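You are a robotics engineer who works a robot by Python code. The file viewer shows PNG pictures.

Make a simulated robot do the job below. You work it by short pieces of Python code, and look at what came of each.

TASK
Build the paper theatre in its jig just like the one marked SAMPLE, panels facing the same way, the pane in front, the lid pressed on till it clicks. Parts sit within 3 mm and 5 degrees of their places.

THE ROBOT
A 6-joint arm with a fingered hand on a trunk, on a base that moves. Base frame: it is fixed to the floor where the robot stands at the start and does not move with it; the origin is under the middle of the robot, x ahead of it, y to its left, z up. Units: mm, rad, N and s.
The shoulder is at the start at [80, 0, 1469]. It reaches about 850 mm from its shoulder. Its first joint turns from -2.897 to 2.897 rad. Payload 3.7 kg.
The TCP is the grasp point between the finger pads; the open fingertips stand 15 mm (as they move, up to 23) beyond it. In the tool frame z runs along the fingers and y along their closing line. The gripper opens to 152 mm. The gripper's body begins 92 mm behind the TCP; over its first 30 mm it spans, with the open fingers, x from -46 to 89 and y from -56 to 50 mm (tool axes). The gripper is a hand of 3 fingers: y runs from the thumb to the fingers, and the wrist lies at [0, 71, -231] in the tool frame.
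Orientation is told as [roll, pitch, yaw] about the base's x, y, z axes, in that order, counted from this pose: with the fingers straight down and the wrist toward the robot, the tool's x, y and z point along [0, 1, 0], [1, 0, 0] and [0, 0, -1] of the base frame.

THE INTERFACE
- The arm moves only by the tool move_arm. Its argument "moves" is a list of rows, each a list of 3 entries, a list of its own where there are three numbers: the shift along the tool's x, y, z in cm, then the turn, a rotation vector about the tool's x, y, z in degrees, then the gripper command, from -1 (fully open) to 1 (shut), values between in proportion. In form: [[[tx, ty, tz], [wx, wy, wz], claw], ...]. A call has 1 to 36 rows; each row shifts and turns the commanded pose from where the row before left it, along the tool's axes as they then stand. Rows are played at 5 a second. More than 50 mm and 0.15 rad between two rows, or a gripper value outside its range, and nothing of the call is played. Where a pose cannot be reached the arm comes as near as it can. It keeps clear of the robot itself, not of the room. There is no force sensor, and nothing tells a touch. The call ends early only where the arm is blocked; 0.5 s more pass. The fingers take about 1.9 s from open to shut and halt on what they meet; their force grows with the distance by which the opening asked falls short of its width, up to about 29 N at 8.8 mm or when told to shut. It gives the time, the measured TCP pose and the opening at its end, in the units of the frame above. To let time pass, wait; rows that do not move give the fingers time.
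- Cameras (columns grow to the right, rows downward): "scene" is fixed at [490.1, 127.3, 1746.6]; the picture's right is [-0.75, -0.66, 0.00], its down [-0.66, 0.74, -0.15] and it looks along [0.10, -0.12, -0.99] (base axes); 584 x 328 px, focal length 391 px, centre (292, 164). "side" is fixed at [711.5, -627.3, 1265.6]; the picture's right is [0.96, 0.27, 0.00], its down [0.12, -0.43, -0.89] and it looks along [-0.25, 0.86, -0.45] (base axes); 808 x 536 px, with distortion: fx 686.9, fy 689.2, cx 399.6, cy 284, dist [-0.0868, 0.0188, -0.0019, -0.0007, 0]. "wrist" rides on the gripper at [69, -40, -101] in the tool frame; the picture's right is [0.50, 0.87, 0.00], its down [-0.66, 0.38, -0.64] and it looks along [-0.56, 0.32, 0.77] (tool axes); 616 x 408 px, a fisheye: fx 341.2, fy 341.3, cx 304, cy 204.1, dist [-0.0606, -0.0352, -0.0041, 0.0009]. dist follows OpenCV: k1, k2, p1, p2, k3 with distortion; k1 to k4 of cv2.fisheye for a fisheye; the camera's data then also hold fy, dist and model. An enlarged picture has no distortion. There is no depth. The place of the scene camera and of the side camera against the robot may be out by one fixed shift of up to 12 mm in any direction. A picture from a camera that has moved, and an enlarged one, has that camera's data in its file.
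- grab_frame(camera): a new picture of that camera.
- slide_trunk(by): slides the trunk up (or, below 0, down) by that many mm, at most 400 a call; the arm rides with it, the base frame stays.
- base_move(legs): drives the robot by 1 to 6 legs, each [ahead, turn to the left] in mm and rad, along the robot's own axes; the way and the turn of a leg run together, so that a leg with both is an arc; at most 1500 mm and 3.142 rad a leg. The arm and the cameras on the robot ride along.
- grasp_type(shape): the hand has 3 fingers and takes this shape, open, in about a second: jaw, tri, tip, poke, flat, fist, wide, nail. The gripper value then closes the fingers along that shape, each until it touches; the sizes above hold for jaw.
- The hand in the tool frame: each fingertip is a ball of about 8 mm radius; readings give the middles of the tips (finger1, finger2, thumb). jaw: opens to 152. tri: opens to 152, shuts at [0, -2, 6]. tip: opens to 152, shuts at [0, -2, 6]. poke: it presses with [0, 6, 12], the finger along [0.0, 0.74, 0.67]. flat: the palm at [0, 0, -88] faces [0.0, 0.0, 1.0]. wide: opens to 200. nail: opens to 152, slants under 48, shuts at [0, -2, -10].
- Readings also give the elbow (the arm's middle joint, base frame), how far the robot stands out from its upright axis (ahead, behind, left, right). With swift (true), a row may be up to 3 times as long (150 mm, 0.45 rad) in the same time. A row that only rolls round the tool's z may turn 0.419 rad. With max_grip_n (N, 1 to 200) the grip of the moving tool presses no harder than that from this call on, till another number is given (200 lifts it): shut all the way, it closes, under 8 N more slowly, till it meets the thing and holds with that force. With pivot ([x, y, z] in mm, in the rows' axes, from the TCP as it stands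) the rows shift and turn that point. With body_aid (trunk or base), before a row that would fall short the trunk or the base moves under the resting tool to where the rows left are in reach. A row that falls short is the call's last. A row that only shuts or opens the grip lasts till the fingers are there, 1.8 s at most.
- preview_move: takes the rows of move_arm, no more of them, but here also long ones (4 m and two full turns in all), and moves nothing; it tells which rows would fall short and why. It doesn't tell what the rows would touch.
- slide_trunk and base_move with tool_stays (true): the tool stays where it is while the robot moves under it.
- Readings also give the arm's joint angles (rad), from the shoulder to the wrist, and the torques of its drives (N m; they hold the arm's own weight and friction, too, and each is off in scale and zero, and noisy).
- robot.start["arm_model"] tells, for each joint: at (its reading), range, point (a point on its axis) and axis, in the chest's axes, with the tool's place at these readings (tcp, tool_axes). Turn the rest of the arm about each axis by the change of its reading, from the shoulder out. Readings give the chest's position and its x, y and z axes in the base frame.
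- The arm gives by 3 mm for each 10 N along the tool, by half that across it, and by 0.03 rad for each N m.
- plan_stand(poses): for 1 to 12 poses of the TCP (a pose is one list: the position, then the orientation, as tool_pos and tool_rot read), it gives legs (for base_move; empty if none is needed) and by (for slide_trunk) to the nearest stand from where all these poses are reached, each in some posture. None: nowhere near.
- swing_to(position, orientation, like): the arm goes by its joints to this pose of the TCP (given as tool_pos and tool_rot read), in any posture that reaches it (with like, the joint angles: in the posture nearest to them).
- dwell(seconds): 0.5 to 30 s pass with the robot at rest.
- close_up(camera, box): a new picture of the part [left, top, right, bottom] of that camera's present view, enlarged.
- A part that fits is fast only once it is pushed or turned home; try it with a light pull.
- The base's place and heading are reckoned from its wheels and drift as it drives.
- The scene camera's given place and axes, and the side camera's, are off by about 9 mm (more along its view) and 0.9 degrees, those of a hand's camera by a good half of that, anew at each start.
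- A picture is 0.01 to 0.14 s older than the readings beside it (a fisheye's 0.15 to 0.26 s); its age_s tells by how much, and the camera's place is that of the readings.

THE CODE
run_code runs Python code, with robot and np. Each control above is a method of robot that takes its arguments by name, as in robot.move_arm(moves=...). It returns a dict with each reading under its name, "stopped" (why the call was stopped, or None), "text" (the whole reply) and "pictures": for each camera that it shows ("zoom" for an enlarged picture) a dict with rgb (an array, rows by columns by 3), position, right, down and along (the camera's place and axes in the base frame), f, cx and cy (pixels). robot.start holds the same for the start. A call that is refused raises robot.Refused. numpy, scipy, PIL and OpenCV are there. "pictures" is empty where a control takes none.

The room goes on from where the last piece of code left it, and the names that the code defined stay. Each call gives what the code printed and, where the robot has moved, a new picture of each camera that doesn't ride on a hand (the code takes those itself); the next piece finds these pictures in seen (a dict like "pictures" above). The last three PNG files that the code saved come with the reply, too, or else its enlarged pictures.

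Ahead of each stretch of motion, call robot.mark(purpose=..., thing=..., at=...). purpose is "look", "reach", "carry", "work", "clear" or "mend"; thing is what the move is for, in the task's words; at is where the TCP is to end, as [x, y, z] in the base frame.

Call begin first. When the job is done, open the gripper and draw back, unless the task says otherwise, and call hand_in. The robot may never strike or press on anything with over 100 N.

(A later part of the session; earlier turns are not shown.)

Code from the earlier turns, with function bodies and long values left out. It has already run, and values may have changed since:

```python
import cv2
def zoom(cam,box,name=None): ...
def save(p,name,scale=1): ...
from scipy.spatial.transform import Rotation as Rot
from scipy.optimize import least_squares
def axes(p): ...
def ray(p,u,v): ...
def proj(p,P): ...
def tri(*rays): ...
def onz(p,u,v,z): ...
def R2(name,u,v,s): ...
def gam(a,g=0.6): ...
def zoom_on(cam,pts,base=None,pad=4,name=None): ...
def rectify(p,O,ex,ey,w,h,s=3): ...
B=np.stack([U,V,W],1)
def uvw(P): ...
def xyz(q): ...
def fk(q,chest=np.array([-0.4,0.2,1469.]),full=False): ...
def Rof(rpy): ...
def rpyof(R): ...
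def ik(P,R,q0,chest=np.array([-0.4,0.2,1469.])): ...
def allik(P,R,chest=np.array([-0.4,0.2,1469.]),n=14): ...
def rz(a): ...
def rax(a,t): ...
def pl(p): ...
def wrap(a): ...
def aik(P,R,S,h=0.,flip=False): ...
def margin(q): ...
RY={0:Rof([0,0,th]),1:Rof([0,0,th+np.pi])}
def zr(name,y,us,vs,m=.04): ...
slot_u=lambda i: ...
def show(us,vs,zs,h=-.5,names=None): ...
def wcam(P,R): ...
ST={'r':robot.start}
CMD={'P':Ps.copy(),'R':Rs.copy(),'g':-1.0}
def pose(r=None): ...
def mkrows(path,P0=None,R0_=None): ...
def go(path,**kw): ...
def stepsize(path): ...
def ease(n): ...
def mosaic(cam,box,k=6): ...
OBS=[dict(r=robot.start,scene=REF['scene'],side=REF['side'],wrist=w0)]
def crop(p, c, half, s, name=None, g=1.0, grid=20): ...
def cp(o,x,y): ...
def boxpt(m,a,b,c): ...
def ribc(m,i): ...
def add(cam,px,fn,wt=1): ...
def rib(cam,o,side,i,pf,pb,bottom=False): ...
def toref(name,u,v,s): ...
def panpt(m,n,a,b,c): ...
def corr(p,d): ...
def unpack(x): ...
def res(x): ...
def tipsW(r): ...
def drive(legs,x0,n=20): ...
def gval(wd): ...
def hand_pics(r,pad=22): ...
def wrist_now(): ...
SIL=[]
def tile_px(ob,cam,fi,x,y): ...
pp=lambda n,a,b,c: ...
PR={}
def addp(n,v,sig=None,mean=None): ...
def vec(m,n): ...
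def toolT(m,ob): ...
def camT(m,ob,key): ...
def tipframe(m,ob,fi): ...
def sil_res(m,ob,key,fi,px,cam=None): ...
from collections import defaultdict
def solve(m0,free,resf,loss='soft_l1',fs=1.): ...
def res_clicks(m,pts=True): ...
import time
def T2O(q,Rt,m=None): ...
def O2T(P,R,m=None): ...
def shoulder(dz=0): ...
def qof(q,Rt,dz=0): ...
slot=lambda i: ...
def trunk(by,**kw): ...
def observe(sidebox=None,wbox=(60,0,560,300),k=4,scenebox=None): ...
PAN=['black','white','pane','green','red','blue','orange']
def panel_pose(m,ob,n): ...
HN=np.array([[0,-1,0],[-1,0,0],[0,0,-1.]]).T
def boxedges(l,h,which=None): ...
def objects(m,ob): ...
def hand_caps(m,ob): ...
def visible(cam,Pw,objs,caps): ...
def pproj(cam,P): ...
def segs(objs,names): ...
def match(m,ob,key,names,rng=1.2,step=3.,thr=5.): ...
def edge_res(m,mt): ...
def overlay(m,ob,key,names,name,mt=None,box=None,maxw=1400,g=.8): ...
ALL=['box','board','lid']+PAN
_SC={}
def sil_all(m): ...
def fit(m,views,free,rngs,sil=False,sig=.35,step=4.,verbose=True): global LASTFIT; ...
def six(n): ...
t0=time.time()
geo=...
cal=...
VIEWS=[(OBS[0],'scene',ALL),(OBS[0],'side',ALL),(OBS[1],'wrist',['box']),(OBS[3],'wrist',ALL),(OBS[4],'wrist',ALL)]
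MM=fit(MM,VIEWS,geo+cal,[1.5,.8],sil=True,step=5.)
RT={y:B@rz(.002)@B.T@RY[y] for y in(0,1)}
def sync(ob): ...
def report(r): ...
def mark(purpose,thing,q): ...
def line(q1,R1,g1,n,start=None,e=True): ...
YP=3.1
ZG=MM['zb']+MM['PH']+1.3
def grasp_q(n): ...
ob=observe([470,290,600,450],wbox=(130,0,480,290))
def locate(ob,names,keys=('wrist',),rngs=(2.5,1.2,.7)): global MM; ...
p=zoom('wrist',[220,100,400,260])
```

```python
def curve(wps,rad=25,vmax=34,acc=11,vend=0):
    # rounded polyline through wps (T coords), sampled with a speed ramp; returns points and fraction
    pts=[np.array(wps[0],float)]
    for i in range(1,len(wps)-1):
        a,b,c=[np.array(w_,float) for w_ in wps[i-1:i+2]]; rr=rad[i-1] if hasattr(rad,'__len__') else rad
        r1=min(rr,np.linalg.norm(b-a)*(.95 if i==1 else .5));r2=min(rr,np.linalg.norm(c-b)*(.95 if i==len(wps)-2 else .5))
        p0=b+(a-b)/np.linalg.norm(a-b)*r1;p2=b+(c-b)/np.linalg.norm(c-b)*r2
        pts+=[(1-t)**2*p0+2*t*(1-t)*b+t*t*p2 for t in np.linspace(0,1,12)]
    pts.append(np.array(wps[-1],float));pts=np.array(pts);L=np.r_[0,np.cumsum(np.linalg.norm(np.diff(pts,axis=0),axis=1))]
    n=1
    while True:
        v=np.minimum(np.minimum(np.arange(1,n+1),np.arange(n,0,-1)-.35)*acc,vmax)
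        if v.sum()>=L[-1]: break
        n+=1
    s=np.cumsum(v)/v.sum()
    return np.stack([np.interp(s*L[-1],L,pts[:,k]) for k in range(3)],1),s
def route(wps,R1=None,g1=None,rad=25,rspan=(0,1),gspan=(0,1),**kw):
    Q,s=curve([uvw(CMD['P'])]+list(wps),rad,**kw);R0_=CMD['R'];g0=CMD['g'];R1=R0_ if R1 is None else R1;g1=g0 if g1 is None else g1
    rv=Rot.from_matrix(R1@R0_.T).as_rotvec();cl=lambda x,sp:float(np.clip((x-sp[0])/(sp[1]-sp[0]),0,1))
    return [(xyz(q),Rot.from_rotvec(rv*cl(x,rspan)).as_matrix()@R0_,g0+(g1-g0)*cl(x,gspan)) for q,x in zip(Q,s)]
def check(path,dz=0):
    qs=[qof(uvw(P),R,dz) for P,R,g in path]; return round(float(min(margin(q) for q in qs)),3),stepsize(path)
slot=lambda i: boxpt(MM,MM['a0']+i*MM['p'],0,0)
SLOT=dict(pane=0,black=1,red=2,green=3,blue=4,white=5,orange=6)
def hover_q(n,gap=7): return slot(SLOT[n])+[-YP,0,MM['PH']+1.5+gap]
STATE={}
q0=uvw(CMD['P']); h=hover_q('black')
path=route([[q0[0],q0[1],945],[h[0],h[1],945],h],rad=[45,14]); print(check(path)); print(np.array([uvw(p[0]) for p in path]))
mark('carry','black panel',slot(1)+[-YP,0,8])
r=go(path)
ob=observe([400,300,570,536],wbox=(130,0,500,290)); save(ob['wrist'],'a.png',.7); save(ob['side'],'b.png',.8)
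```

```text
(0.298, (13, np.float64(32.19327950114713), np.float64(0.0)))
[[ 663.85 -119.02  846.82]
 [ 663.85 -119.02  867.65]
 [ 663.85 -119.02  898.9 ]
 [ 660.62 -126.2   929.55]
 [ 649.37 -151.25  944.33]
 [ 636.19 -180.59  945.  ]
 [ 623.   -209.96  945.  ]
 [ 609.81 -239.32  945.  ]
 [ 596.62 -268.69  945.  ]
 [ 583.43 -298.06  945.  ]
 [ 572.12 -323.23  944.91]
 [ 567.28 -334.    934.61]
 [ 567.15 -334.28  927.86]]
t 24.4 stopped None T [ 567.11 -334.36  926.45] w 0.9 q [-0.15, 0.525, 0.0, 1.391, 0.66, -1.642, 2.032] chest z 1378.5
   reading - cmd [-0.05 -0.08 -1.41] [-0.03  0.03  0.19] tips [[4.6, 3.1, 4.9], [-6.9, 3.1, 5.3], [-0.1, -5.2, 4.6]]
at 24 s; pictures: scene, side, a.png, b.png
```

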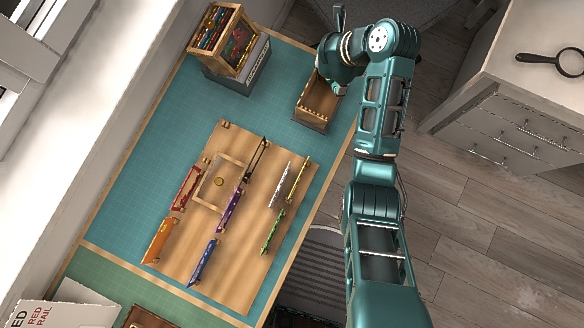

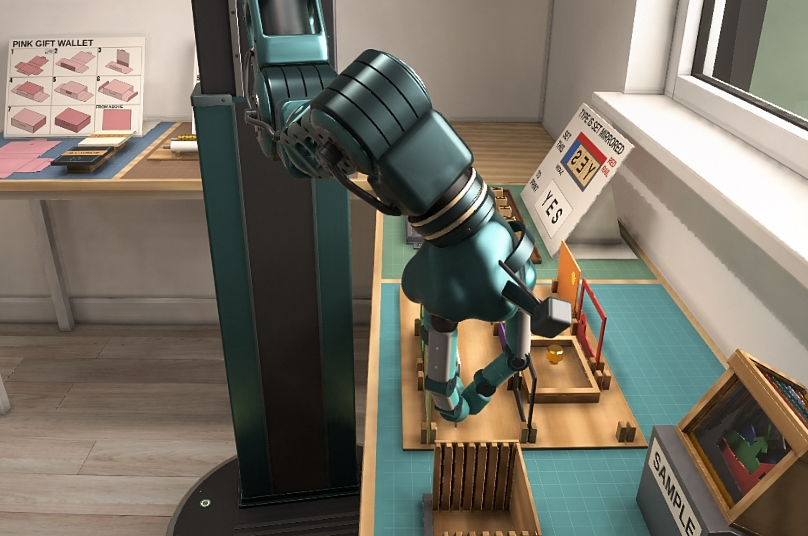

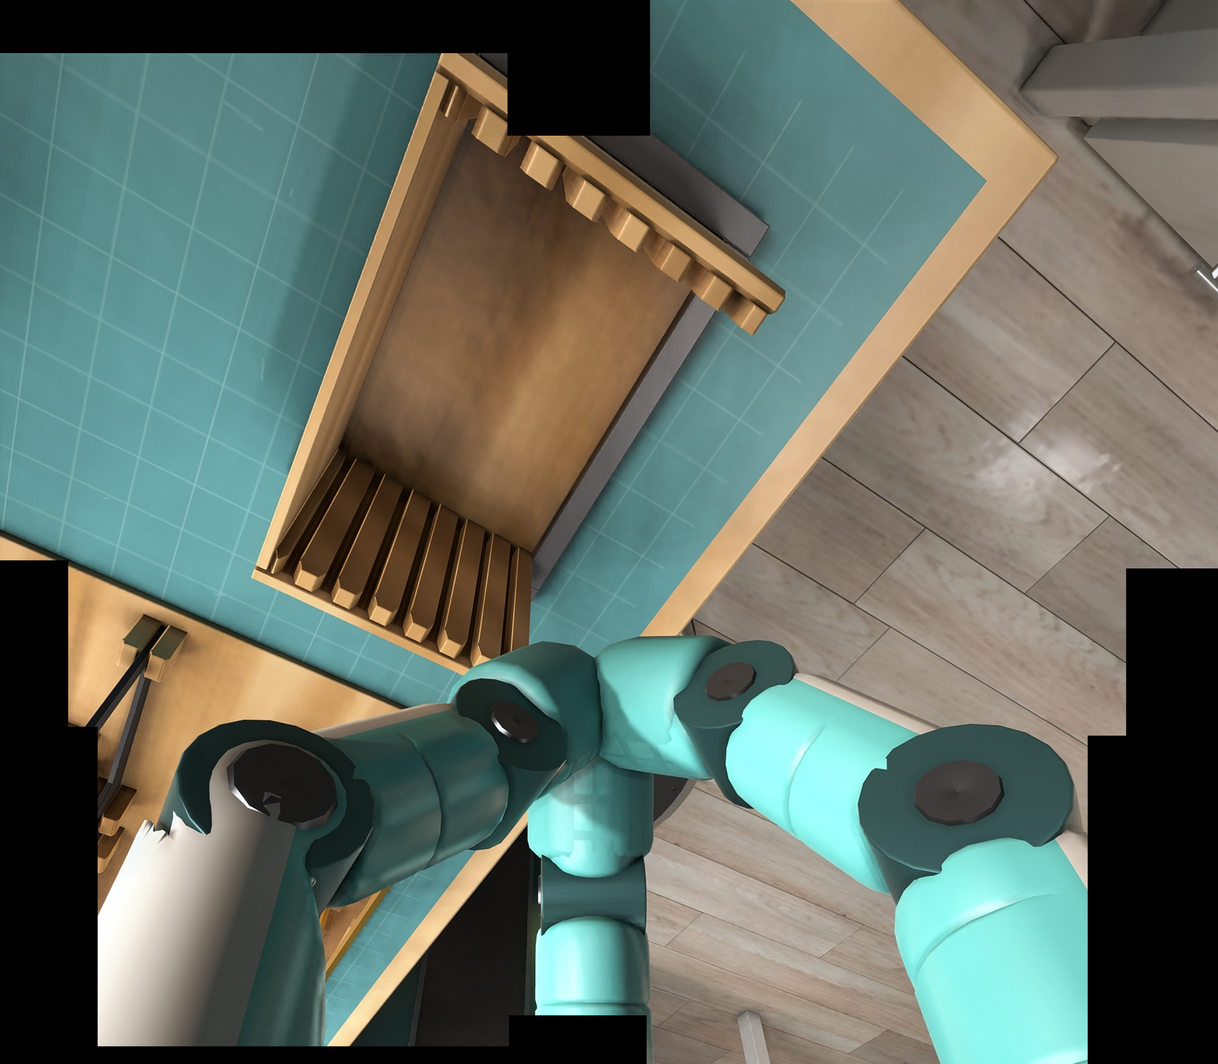

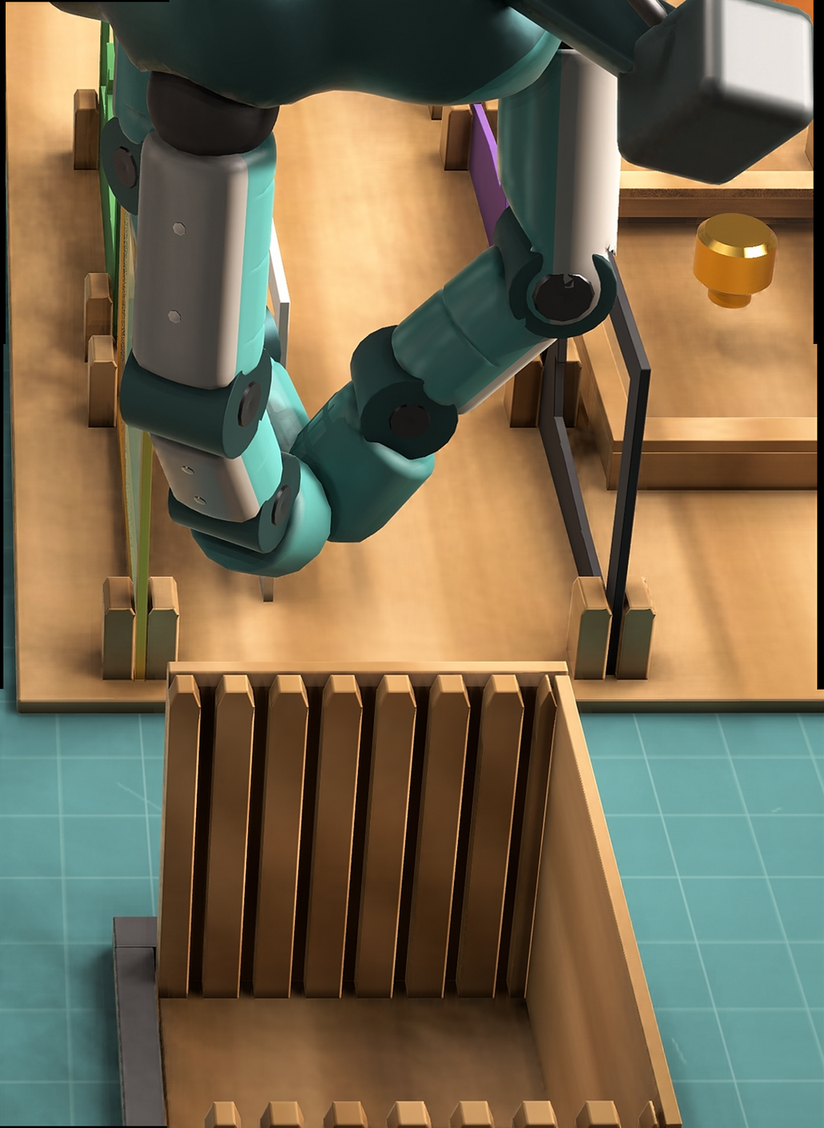

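```python
def draw_tips(m,ob,key,names,name,half=60,s=None):
    cam=camT(m,ob,key);P,R=toolT(m,ob);c,z=pproj(cam,(P+R@np.array([0,-3,0.]))[None]);k=cam['f']/z[0];box=[max(0,c[0,0]-half*k),max(0,c[0,1]-half*k),c[0,0]+half*k,c[0,1]+half*k]
    Hh,Ww=ob[key]['rgb'].shape[:2];box[2]=min(box[2],Ww);box[3]=min(box[3],Hh)
    im=overlay(m,ob,key,names,None,box=box,maxw=1200);x0,y0,x1,y1=[int(x) for x in box];s=im.shape[1]/(x1-x0)
    for fi in range(3):
        t=P+R@np.array(ob['r']['fingertips'][fi]);cc,ax=tipframe(m,ob,fi)
        for pt,rad,col in((t,8,(255,0,0)),(cc,m['Rc'],(255,255,0))):
            q,z=pproj(cam,pt[None]);q=(q[0]-[x0,y0]+.5)*s-.5;cv2.circle(im,(int(q[0]),int(q[1])),int(rad*cam['f']/z[0]*s),col,1,cv2.LINE_AA);cv2.circle(im,(int(q[0]),int(q[1])),3,col,-1)
    q,z=pproj(cam,xyz([m[names[0]+'_u'],uvw(P)[1],m['zb']+m['PH']])[None]);q=(q[0]-[x0,y0]+.5)*s-.5;cv2.circle(im,(int(q[0]),int(q[1])),4,(0,255,0),-1)
    save(im,name)
draw_tips(MM,OBS[5],'side',['black'],'a.png');draw_tips(MM,OBS[5],'wrist',['black'],'b.png',half=40)
e=sil_all(MM);i=0
for k,v in _SC['G'].items(): print(k,np.round(e[i:i+len(v)],1)); i+=len(v)
```

```text
(0, 'side', 0) [-0.1 -0.3  0.8  0.4  0.4 -0.2 -0.9]
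(0, 'side', 1) [-1.1 -0.8 -0.   0.4  0.8  0.7  0.3]
(0, 'side', 2) [-0.1  0.6  0.1 -0.1  1.   0.7  0.4]
(0, 'scene', 0) [-0.3  0.3  0.4  0.1  0.2]
(1, 'side', 0) [ 0.1  0.7 -0.1 -1.1 -0.8 -1.1]
(1, 'side', 1) [-0.3 -0.6 -0.2 -0.8  0.4 -0.7]
(1, 'side', 2) [ 0.7  1.6  0.4  0.2 -1.  -0.7]
(1, 'scene', 0) [ 0.   0.5  0.2 -0.7 -0.7 -0.2]
(1, 'scene', 1) [-0.3 -0.1 -0.7 -0.5  0.9 -0.3]
(1, 'scene', 2) [-0.1  0.3 -0.4 -0.1 -1.4]
(3, 'side', 2) [ 0.   0.3 -0.5 -0.3  0.3  0.1  0.   1.1]
(3, 'side', 0) [0.7 1.2 0.5 0.3 1. ]
(3, 'wrist', 2) [ 0.2  0.4  0.   0.1 -0.1 -0.1  0.9]
(3, 'wrist', 0) [ 0.4  0.8  1.   0.4  0.  -0.5 -2.1]
(3, 'wrist', 1) [-1.4 -1.7 -0.2 -0.8  0.1  0.1  0.1]
(1, 'wfull', 2) [ 0.2  0.2 -0.3 -0.3  0.4  0.5]
(1, 'wfull', 0) [-0.7 -0.6 -0.6  0.5 -0.   0. ]
(1, 'wfull', 1) [ 0.   0.7  0.6  0.  -0. ]
(4, 'side', 2) [ 0.   0.1 -1.  -0.5  0.3 -0.9 -0.1]
(4, 'side', 0) [ 0.   0.8  0.9 -0.4  0. ]
at 24 s; pictures: a.png, b.png
```

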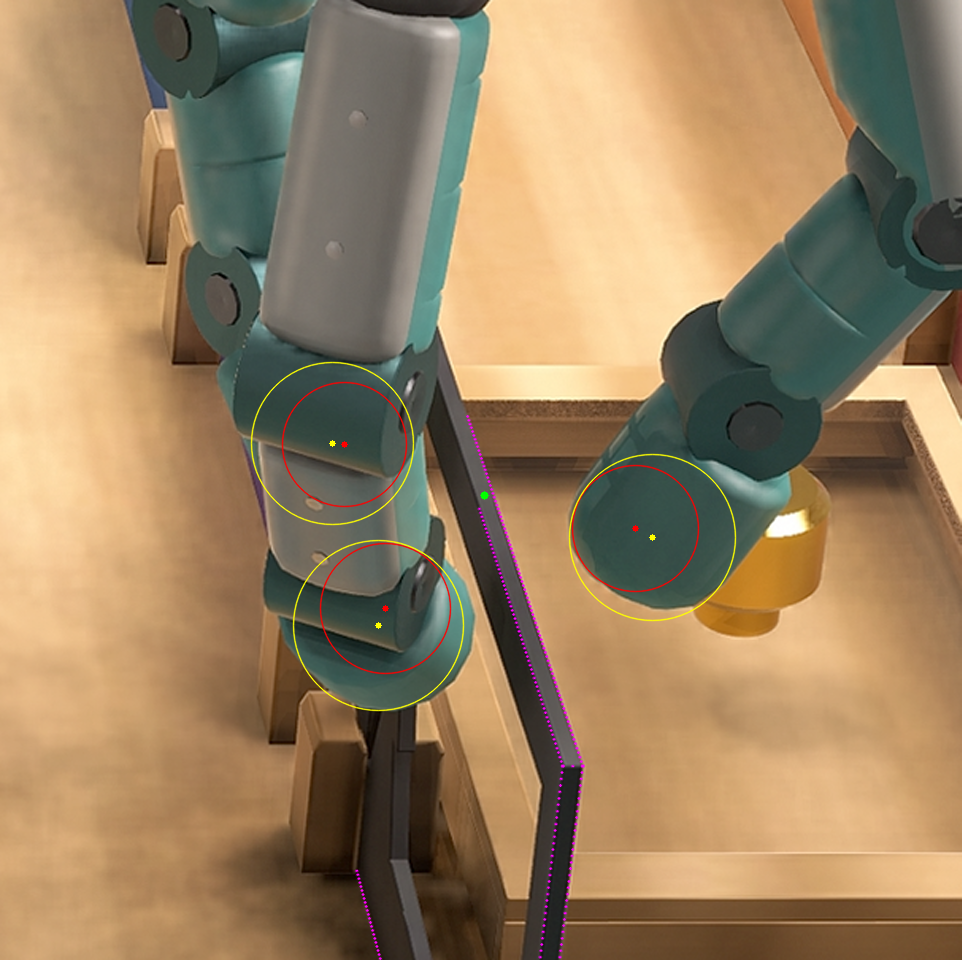

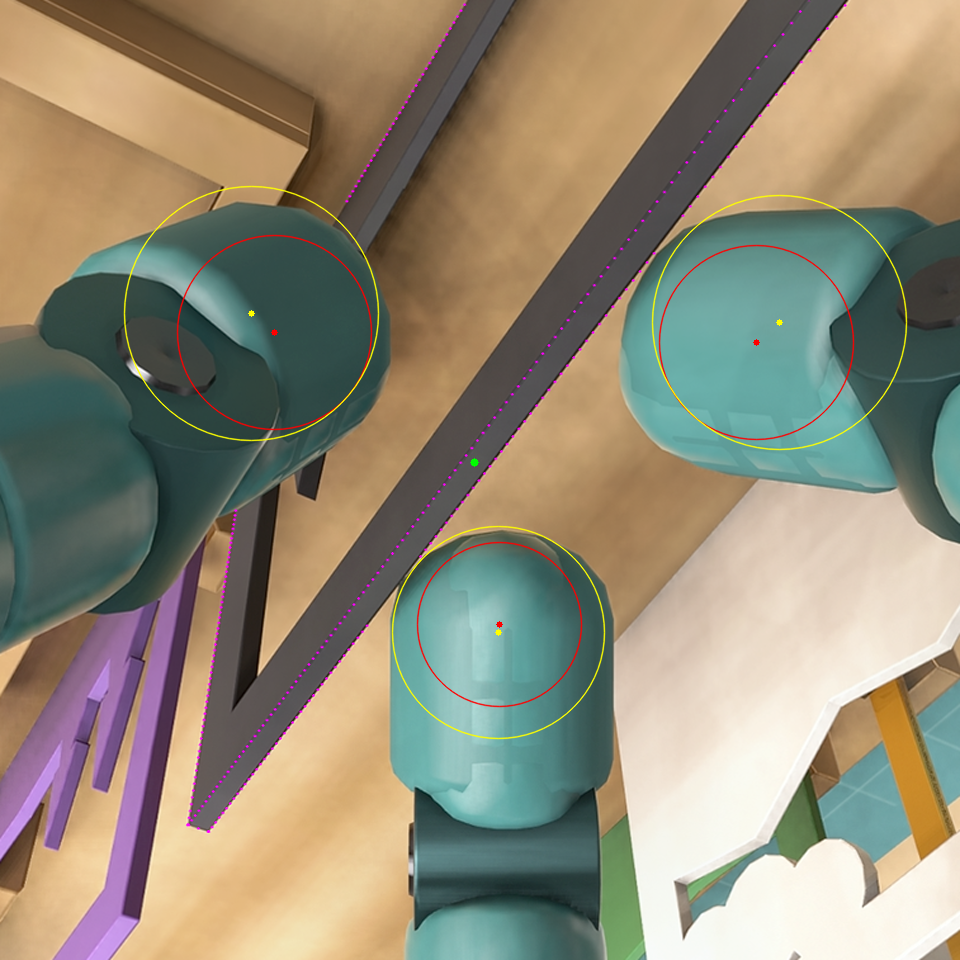

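```python
locate(ob,['box'])
ob2=observe([495,300,570,450],wbox=(200,100,400,260),k=3,scenebox=[230,120,280,200]); ob2['id']=ob2['id']
m2=fit(MM,[(ob2,'side',['black']),(ob2,'scene',['black'])],['black_u','black_v','black_yaw','black_lean'],[2.5,1,.7])
print({k:(round(MM[k],3),round(m2[k],3)) for k in ['black_u','black_v','black_yaw','black_lean']})
ims=[]
for n,o_,key in[('black',OBS[5],'wrist'),('red',OBS[0],'side'),('pane',OBS[4],'wrist'),('white',OBS[3],'wrist'),('green',OBS[4],'wrist'),('blue',OBS[0],'scene')]:
    cam=camT(MM,o_,key);O_,R=panel_pose(MM,o_,n);sg=np.sign((cam['position']-O_)@R[:,0])
    im=rectify(cam,O_+R@np.array([sg*1.2,62,4]),-R[:,1],-R[:,2],124,26,s=8).copy()
    for d_ in(0,5,10,15): cv2.line(im,(0,(4+d_)*8),(20,(4+d_)*8),(255,0,255),1);cv2.line(im,(970,(4+d_)*8),(990,(4+d_)*8),(255,0,255),1)
    ims.append(gam(im,.8))
save(np.vstack(ims),'a.png')
```

```text
view 6 wrist {'box': (435, 0.1)}
tool by sight [ 566.52 -334.91  927.81] minus cmd [-0.63 -0.63 -0.05] [ 0.05 -0.01  0.01] E [-0.59 -0.55  1.36]
  view 7 side {'black': (52, 0.04)}
  view 7 scene {'black': (71, 0.07)}
{'black_u': (np.float64(666.946), np.float64(667.114)), 'black_v': (np.float64(-119.023), np.float64(-116.908)), 'black_yaw': (np.float64(0.001), np.float64(0.001)), 'black_lean': (np.float64(-0.001), np.float64(-0.001))}
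at 24 s; pictures: a.png
```

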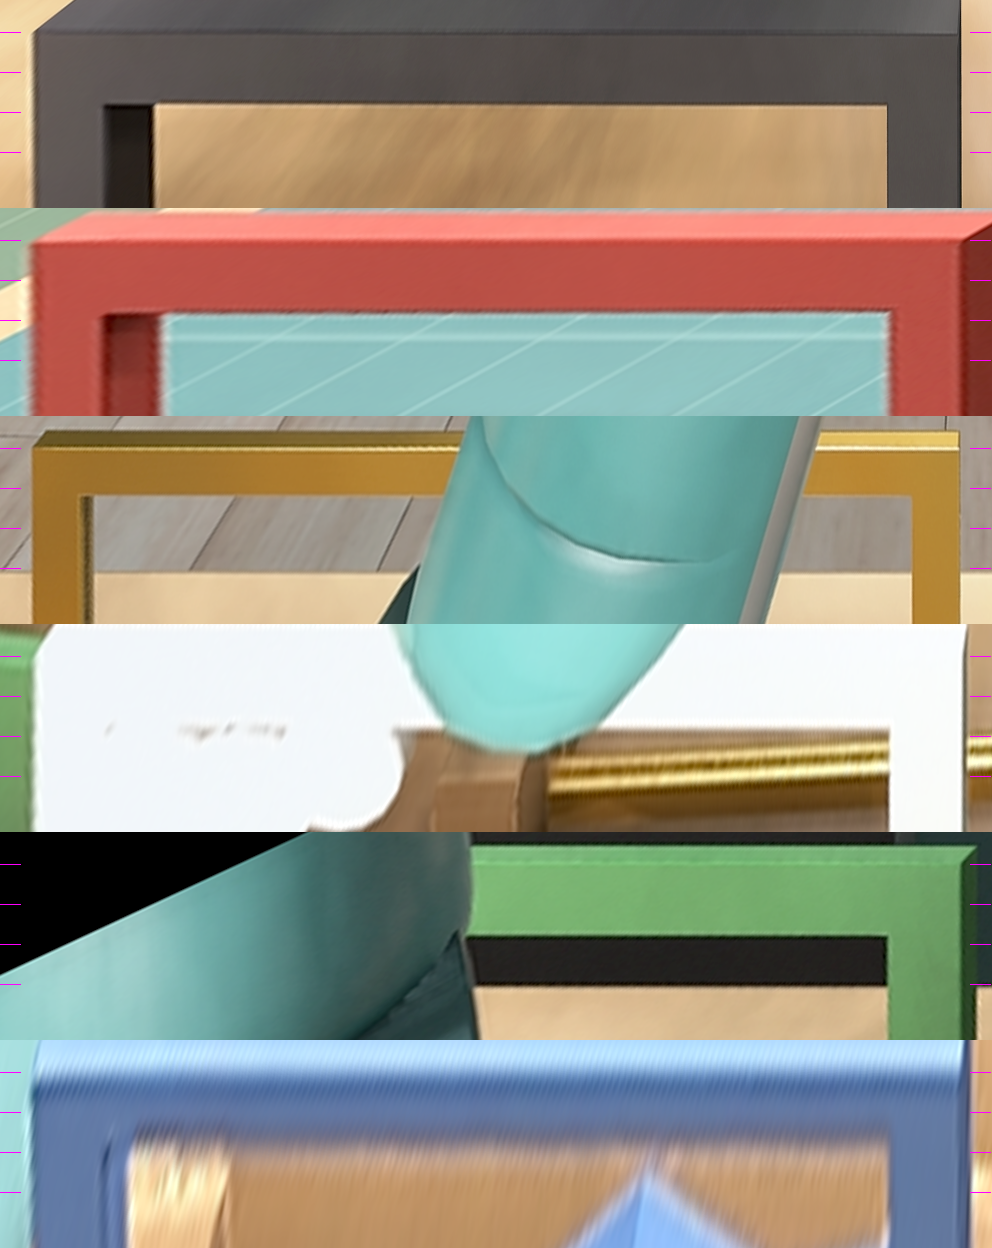

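```python
for k in ['black_u','black_v']:
    MM[k+'_old']=MM[k]; MM[k]=m2[k]
VIEWS=[(o_,k,[n for n in names if n!='black']) for o_,k,names in VIEWS]
ZG=834.6
g=grasp_q('black'); mark('mend','black panel',g)
path=route([g+[0,0,60],g],R1=RT[1],g1=gval(28),rad=35,gspan=(0,.5)); print(check(path))
r=go(path)
ob=observe([490,320,580,400],wbox=(130,0,480,290)); locate(ob,ALL)
r=go([(CMD['P'],CMD['R'],1.0)],max_grip_n=6)
p=zoom('wrist',[220,100,400,260]); save(p,'a.png',1.3)
save(mosaic('side',[490,320,580,400]),'b.png',1.3)
```

```text
(0.361, (11, np.float64(33.84366768881313), np.float64(2.372416846497919e-20)))
t 27.2 stopped None T [ 666.65 -116.22  833.21] w 28.3 q [-0.674, 0.086, 0.0, 1.7, 0.468, -1.262, 2.388] chest z 1378.5
   reading - cmd [ 2.64  0.69 -1.39] [-0.03  0.03  0.07] tips [[18.9, 10.9, 6.4], [-19.2, 11.2, 6.0], [0.4, -21.6, 5.8]]
  view 8 wrist {'green': (1, 0.07), 'black': (106, 0.05), 'lid': (78, 0.1), 'white': (47, 0.07), 'pane': (11, 0.14), 'board': (12, 0.08)}
tool by sight [ 665.77 -116.04  832.21] minus cmd [ 1.75  0.87 -2.39] [-0.1   0.16  0.02] E [-0.89  0.17 -1.01]
t 28.7 stopped None T [ 666.34 -116.65  833.61] w 1.9 q [-0.672, 0.086, 0.0, 1.702, 0.468, -1.262, 2.388] chest z 1378.5
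   reading - cmd [ 2.33  0.26 -0.99] [-0.14  0.02  0.07] tips [[6.4, 4.5, 7.4], [-7.8, 3.8, 5.6], [0.1, -12.8, 7.0]]
at 29 s; pictures: scene, side, a.png, b.png
```

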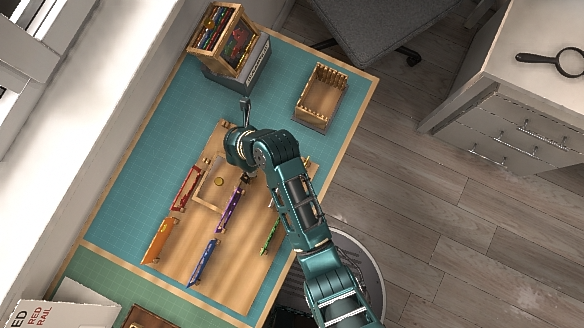

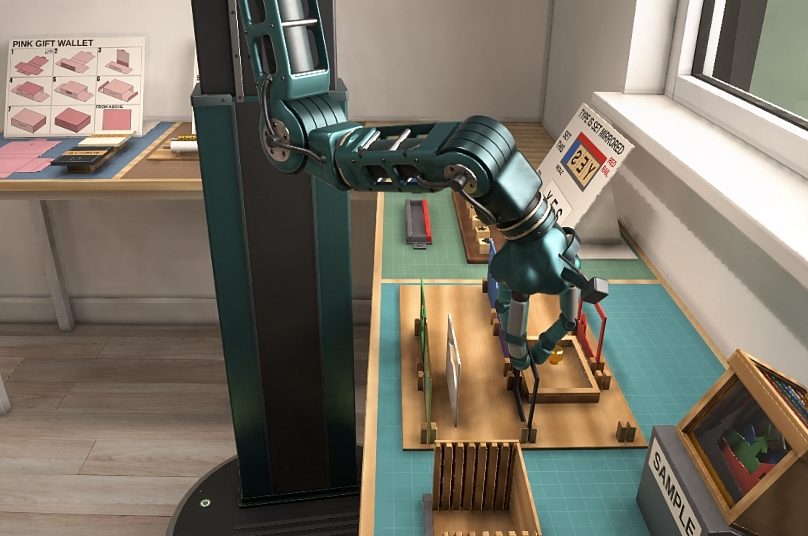

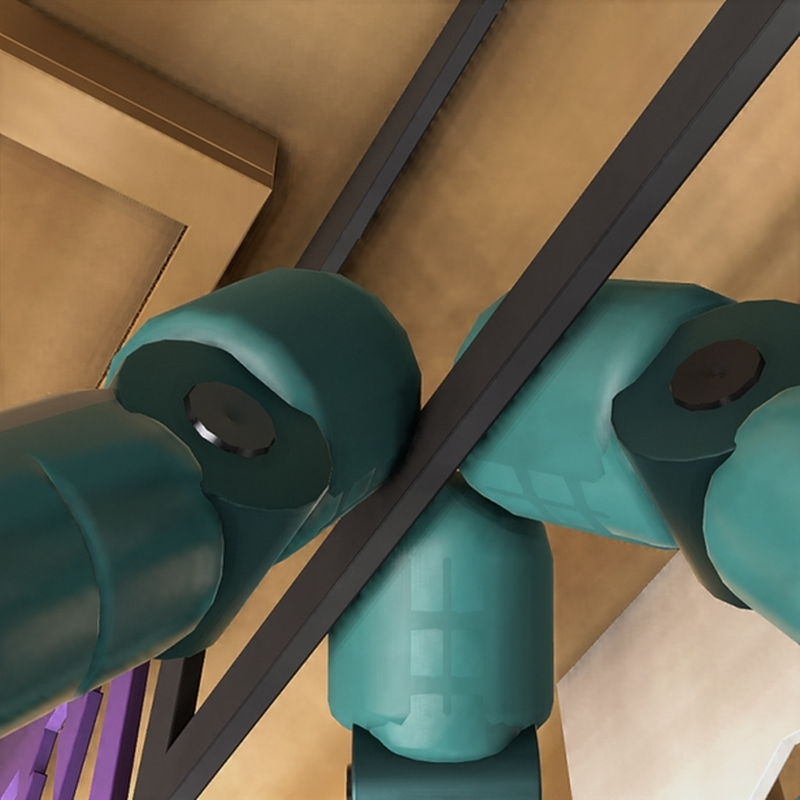

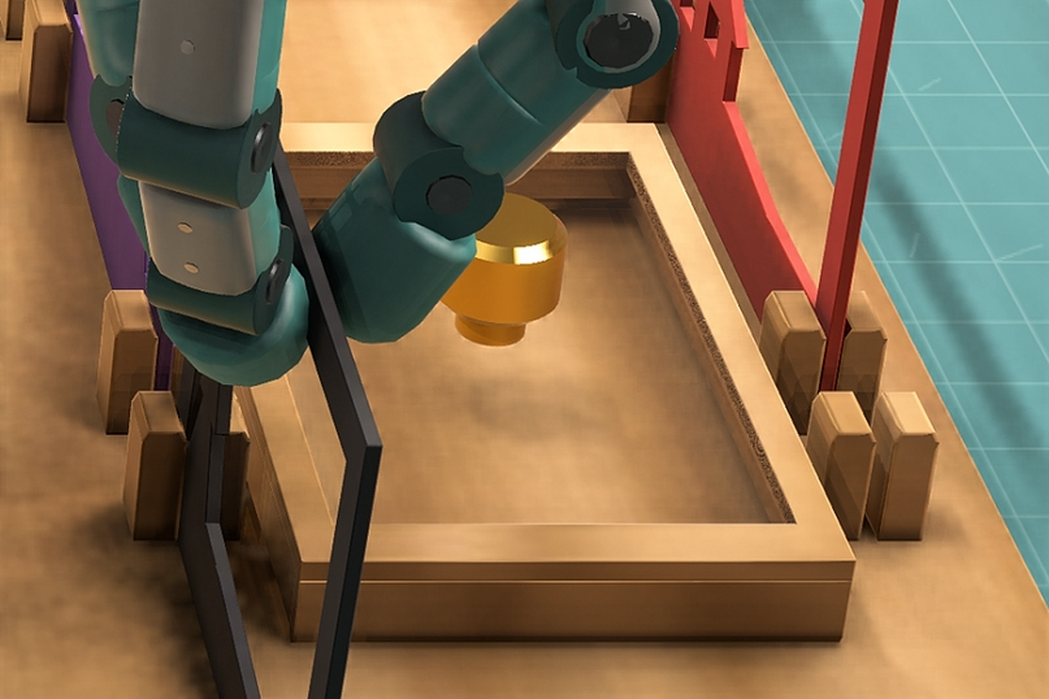

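```python
sync(ob); YP=4.5
q0=uvw(CMD['P']); tgt=np.array([MM['black_u']-YP,q0[1],q0[2]])
mark('carry','black panel',tgt+[0,0,30])
path=[(xyz(tgt+[0,0,dz]),CMD['R'],1.) for dz in (1.5,5,11,19,26,30)]
r=go(path)
ob=observe([490,290,580,450],wbox=(130,0,480,290))
save(ob['wrist'],'a.png',.7); save(ob['side'],'b.png')
```

```text
t 30.2 stopped None T [ 660.99 -115.42  864.42] w 2.0 q [-0.663, 0.087, 0.0, 1.817, 0.459, -1.37, 2.433] chest z 1378.5
   reading - cmd [-1.62  0.62  2.21] [-0.05 -0.19  0.05] tips [[7.2, 4.3, 5.7], [-6.6, 4.8, 6.1], [-0.7, -10.9, 6.1]]
at 30 s; pictures: scene, side, a.png, b.png
```

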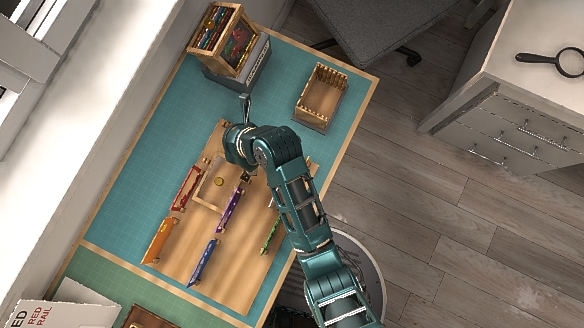

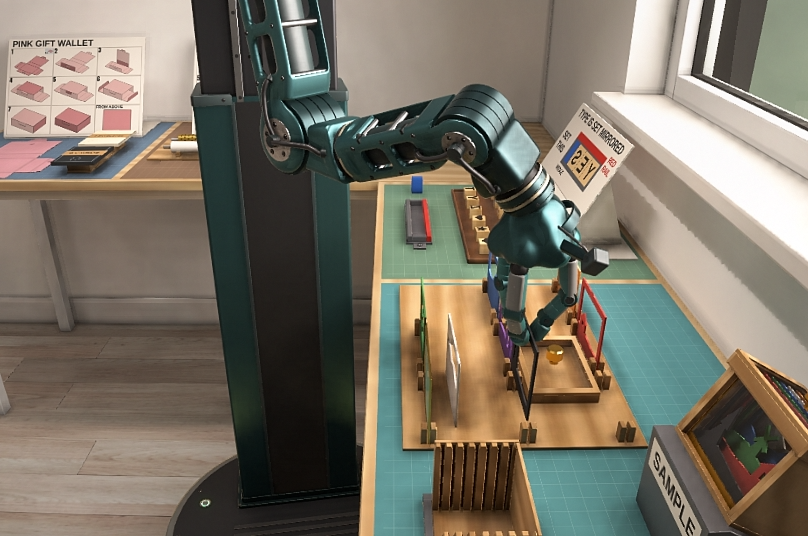

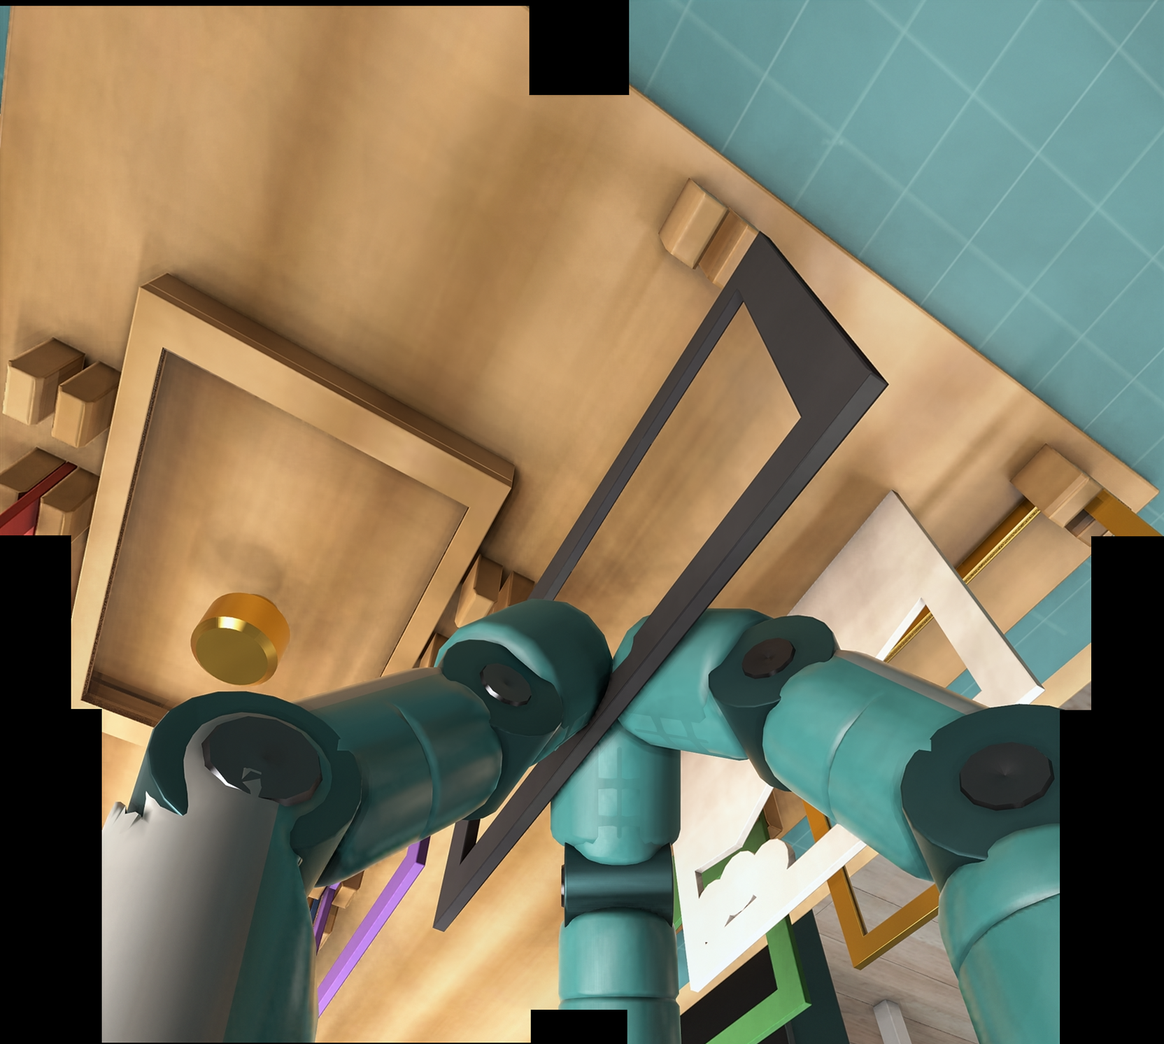

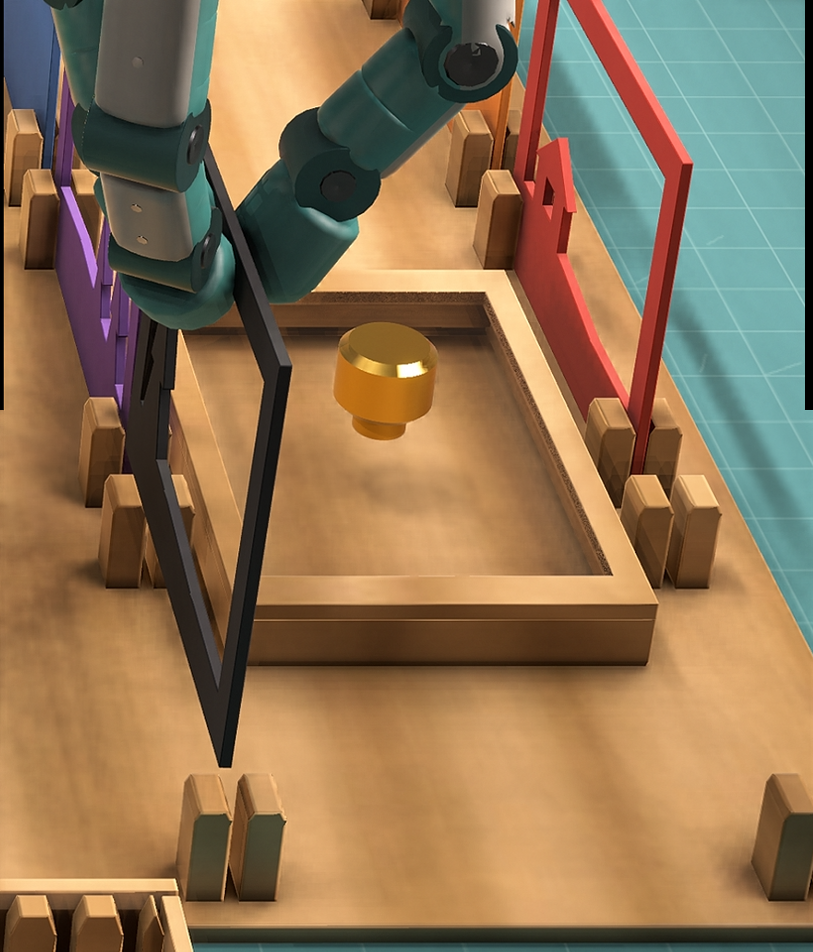

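```python
def inhand(ob,n,init=None,rngs=(4,2.5,1.2,.7),keys=('wrist','side'),show=True):
    global MM
    tag='H%d_'%ob['id']; STATE[n]=('hand',tag); ob['state']=dict(STATE)
    h0=np.array([0,-4.,-2.5,0,0,0]) if init is None else init
    for j in range(6): addp(tag+str(j),h0[j],4 if j<3 else .06)
    MM=fit(MM,[(ob,k,[n]) for k in keys if k in ob],six(tag),rngs,step=3.)
    h=vec(MM,tag); P,R=panel_pose(MM,ob,n) if n!='lid' else objects(MM,ob)['lid'][:2]
    print('in hand',h[:3],np.degrees(h[3:]),'| top centre',uvw(P),'bottom centre',uvw(P-R[:,2]*MM['PH']))
    return h
locate(ob,[n for n in ALL if n!='black'])
h=inhand(ob,'black')
overlay(MM,ob,'wrist',['black'],'a.png',maxw=1000);overlay(MM,ob,'side',['black'],'b.png',maxw=1000)
```

```text
view 9 wrist {'green': (25, 0.08), 'lid': (96, 0.11), 'white': (59, 0.07), 'blue': (2, 0.31), 'pane': (40, 0.13), 'red': (3, 0.15), 'board': (16, 0.15)}
tool by sight [ 661.7  -116.5   862.65] minus cmd [-0.91 -0.46  0.44] [-0.1  -0.24 -0.03] E [ 0.71 -1.08 -1.77]
  view 9 wrist {'black': (96, 0.14)}
  view 9 side {'black': (98, 0.1)}
in hand [ 0.48 -4.25 -3.55] [-2.12  1.42  0.18] | top centre [ 665.95 -116.96  866.21] bottom centre [ 662.74 -119.51  776.01]
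at 30 s; pictures: a.png, b.png
```

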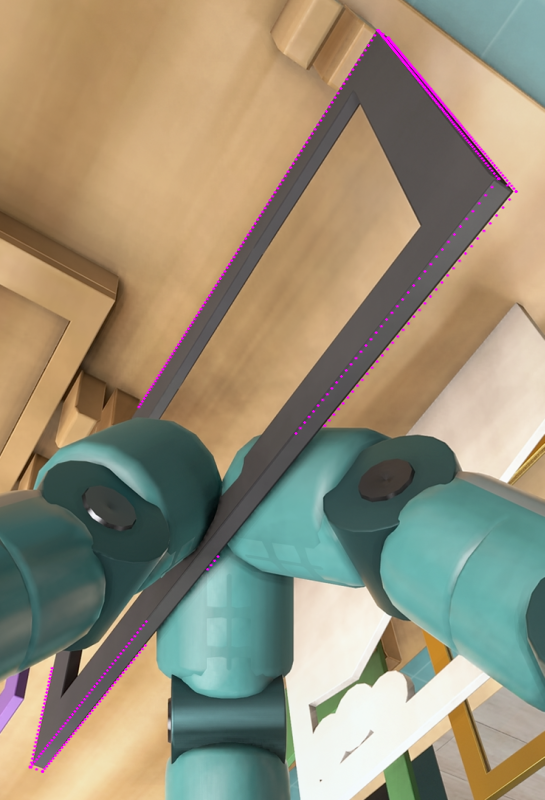

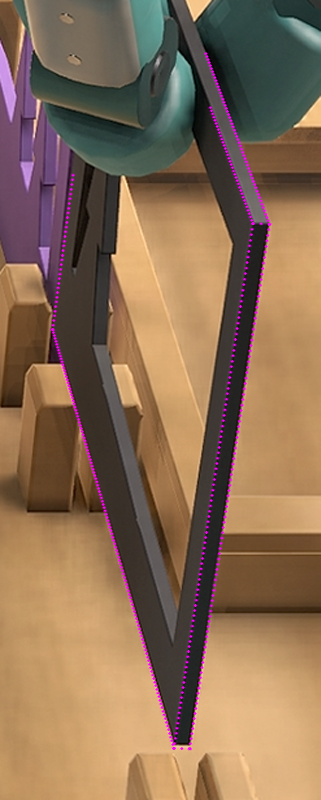

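```python
def joint(ob,n,static,rngs=(1.5,1,.6),sidestatic=()):
    global MM
    tag=STATE[n][1]; ob['state']=dict(STATE)
    V_=[(ob,'wrist',static+[n])]+([(ob,'side',[n])] if 'side' in ob else [])
    MM=fit(MM,V_,six('E%d_'%ob['id'])+six(tag),rngs,step=3.)
    h=vec(MM,tag); P,R=objects(MM,ob)[n][:2]; Pt,Rt=toolT(MM,ob)
    print('tool',uvw(Pt),'minus cmd',uvw(Pt-CMD['P']),np.degrees(Rot.from_matrix(Rt@CMD['R'].T).as_rotvec())@B)
    print('in hand',h[:3],np.degrees(h[3:]))
    return h
def tool_for(n,qtop,flip=False):
    h=vec(MM,STATE[n][1]); Rp=B@rz(MM['byaw']+(np.pi if flip else 0))
    R=Rp@(Rot.from_rotvec(h[3:]).as_matrix()@HN).T
    return uvw(xyz(qtop)-R@h[:3]),R
def vs_slot(ob,n):
    P,R=panel_pose(MM,ob,n); Rb=B@rz(MM['byaw']); o=xyz(slot(SLOT[n]))
    c=[(P+R@np.array([0,s_*MM['PW']/2,z_])-o)@Rb for z_ in(-MM['PH'],0) for s_ in(-1,1)]
    print('corners vs slot (a,b,c): bottom',c[0],c[1],'top',c[2],c[3]); return c
h=joint(ob,'black',[n for n in ALL if n!='black'])
sync(ob)
hq,hR=tool_for('black',slot(1)+[0,0,MM['PH']+6])
q0=uvw(CMD['P']); path=route([[q0[0],q0[1],943],[hq[0],hq[1],943],hq],R1=hR,rad=[45,14],rspan=(0,.7),vmax=30,acc=8); print(check(path))
mark('carry','black panel',slot(1)+[-YP,0,4])
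r=go(path)
SB=[405,330,570,536]; WB=(130,0,500,290)
ob=observe(SB,wbox=WB); ob['state']=dict(STATE)
locate(ob,['box']); inhand(ob,'black',init=h,keys=('wrist',)); h=joint(ob,'black',['box']); c=vs_slot(ob,'black')
overlay(MM,ob,'wrist',['black','box'],'a.png',maxw=1300);overlay(MM,ob,'side',['black','box'],'b.png',maxw=1300)
```

```text
view 9 wrist {'green': (26, 0.09), 'black': (96, 0.11), 'lid': (102, 0.07), 'white': (63, 0.09), 'blue': (2, 0.27), 'pane': (43, 0.14), 'red': (5, 0.09), 'board': (16, 0.15)}
  view 9 side {'black': (98, 0.08)}
tool [ 661.54 -116.47  862.74] minus cmd [-1.08 -0.42  0.54] [-0.13 -0.3  -0.07]
in hand [ 0.56 -4.34 -3.67] [-2.15  1.36  0.11]
(0.304, (14, np.float64(29.067360722121137), np.float64(0.005881091506985271)))
t 33.3 stopped None T [ 565.43 -333.63  923.05] w 2.0 q [-0.127, 0.527, 0.0, 1.363, 0.707, -1.637, 2.018] chest z 1378.5
   reading - cmd [-0.62  0.02  1.5 ] [0.16 0.18 0.02] tips [[7.2, 4.3, 5.7], [-6.6, 4.8, 6.1], [-0.7, -10.9, 6.1]]
  view 10 wrist {'box': (383, 0.1)}
tool by sight [ 565.57 -334.07  924.99] minus cmd [-0.48 -0.42  3.44] [ 0.24  0.09 -0.08] E [ 0.14 -0.44  1.94]
  view 10 wrist {'black': (95, 0.09)}
in hand [ 0.63 -4.32 -2.98] [-2.32  1.51  0.09] | top centre [ 569.79 -334.78  928.1 ] bottom centre [ 569.38 -334.63  837.82]
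  view 10 wrist {'black': (94, 0.18), 'box': (450, 0.1)}
  view 10 side {'black': (89, 0.27)}
tool [ 565.48 -334.08  925.2 ] minus cmd [-0.58 -0.43  3.65] [ 0.24  0.06 -0.1 ]
in hand [ 0.51 -3.53 -1.37] [-1.97  1.44  0.43]
corners vs slot (a,b,c): bottom [ -1.52 -58.06   7.16] [-0.68 57.89  7.49] top [ -1.72 -58.31  97.45] [-0.88 57.64 97.78]
at 33 s; pictures: scene, side, a.png, b.png
```

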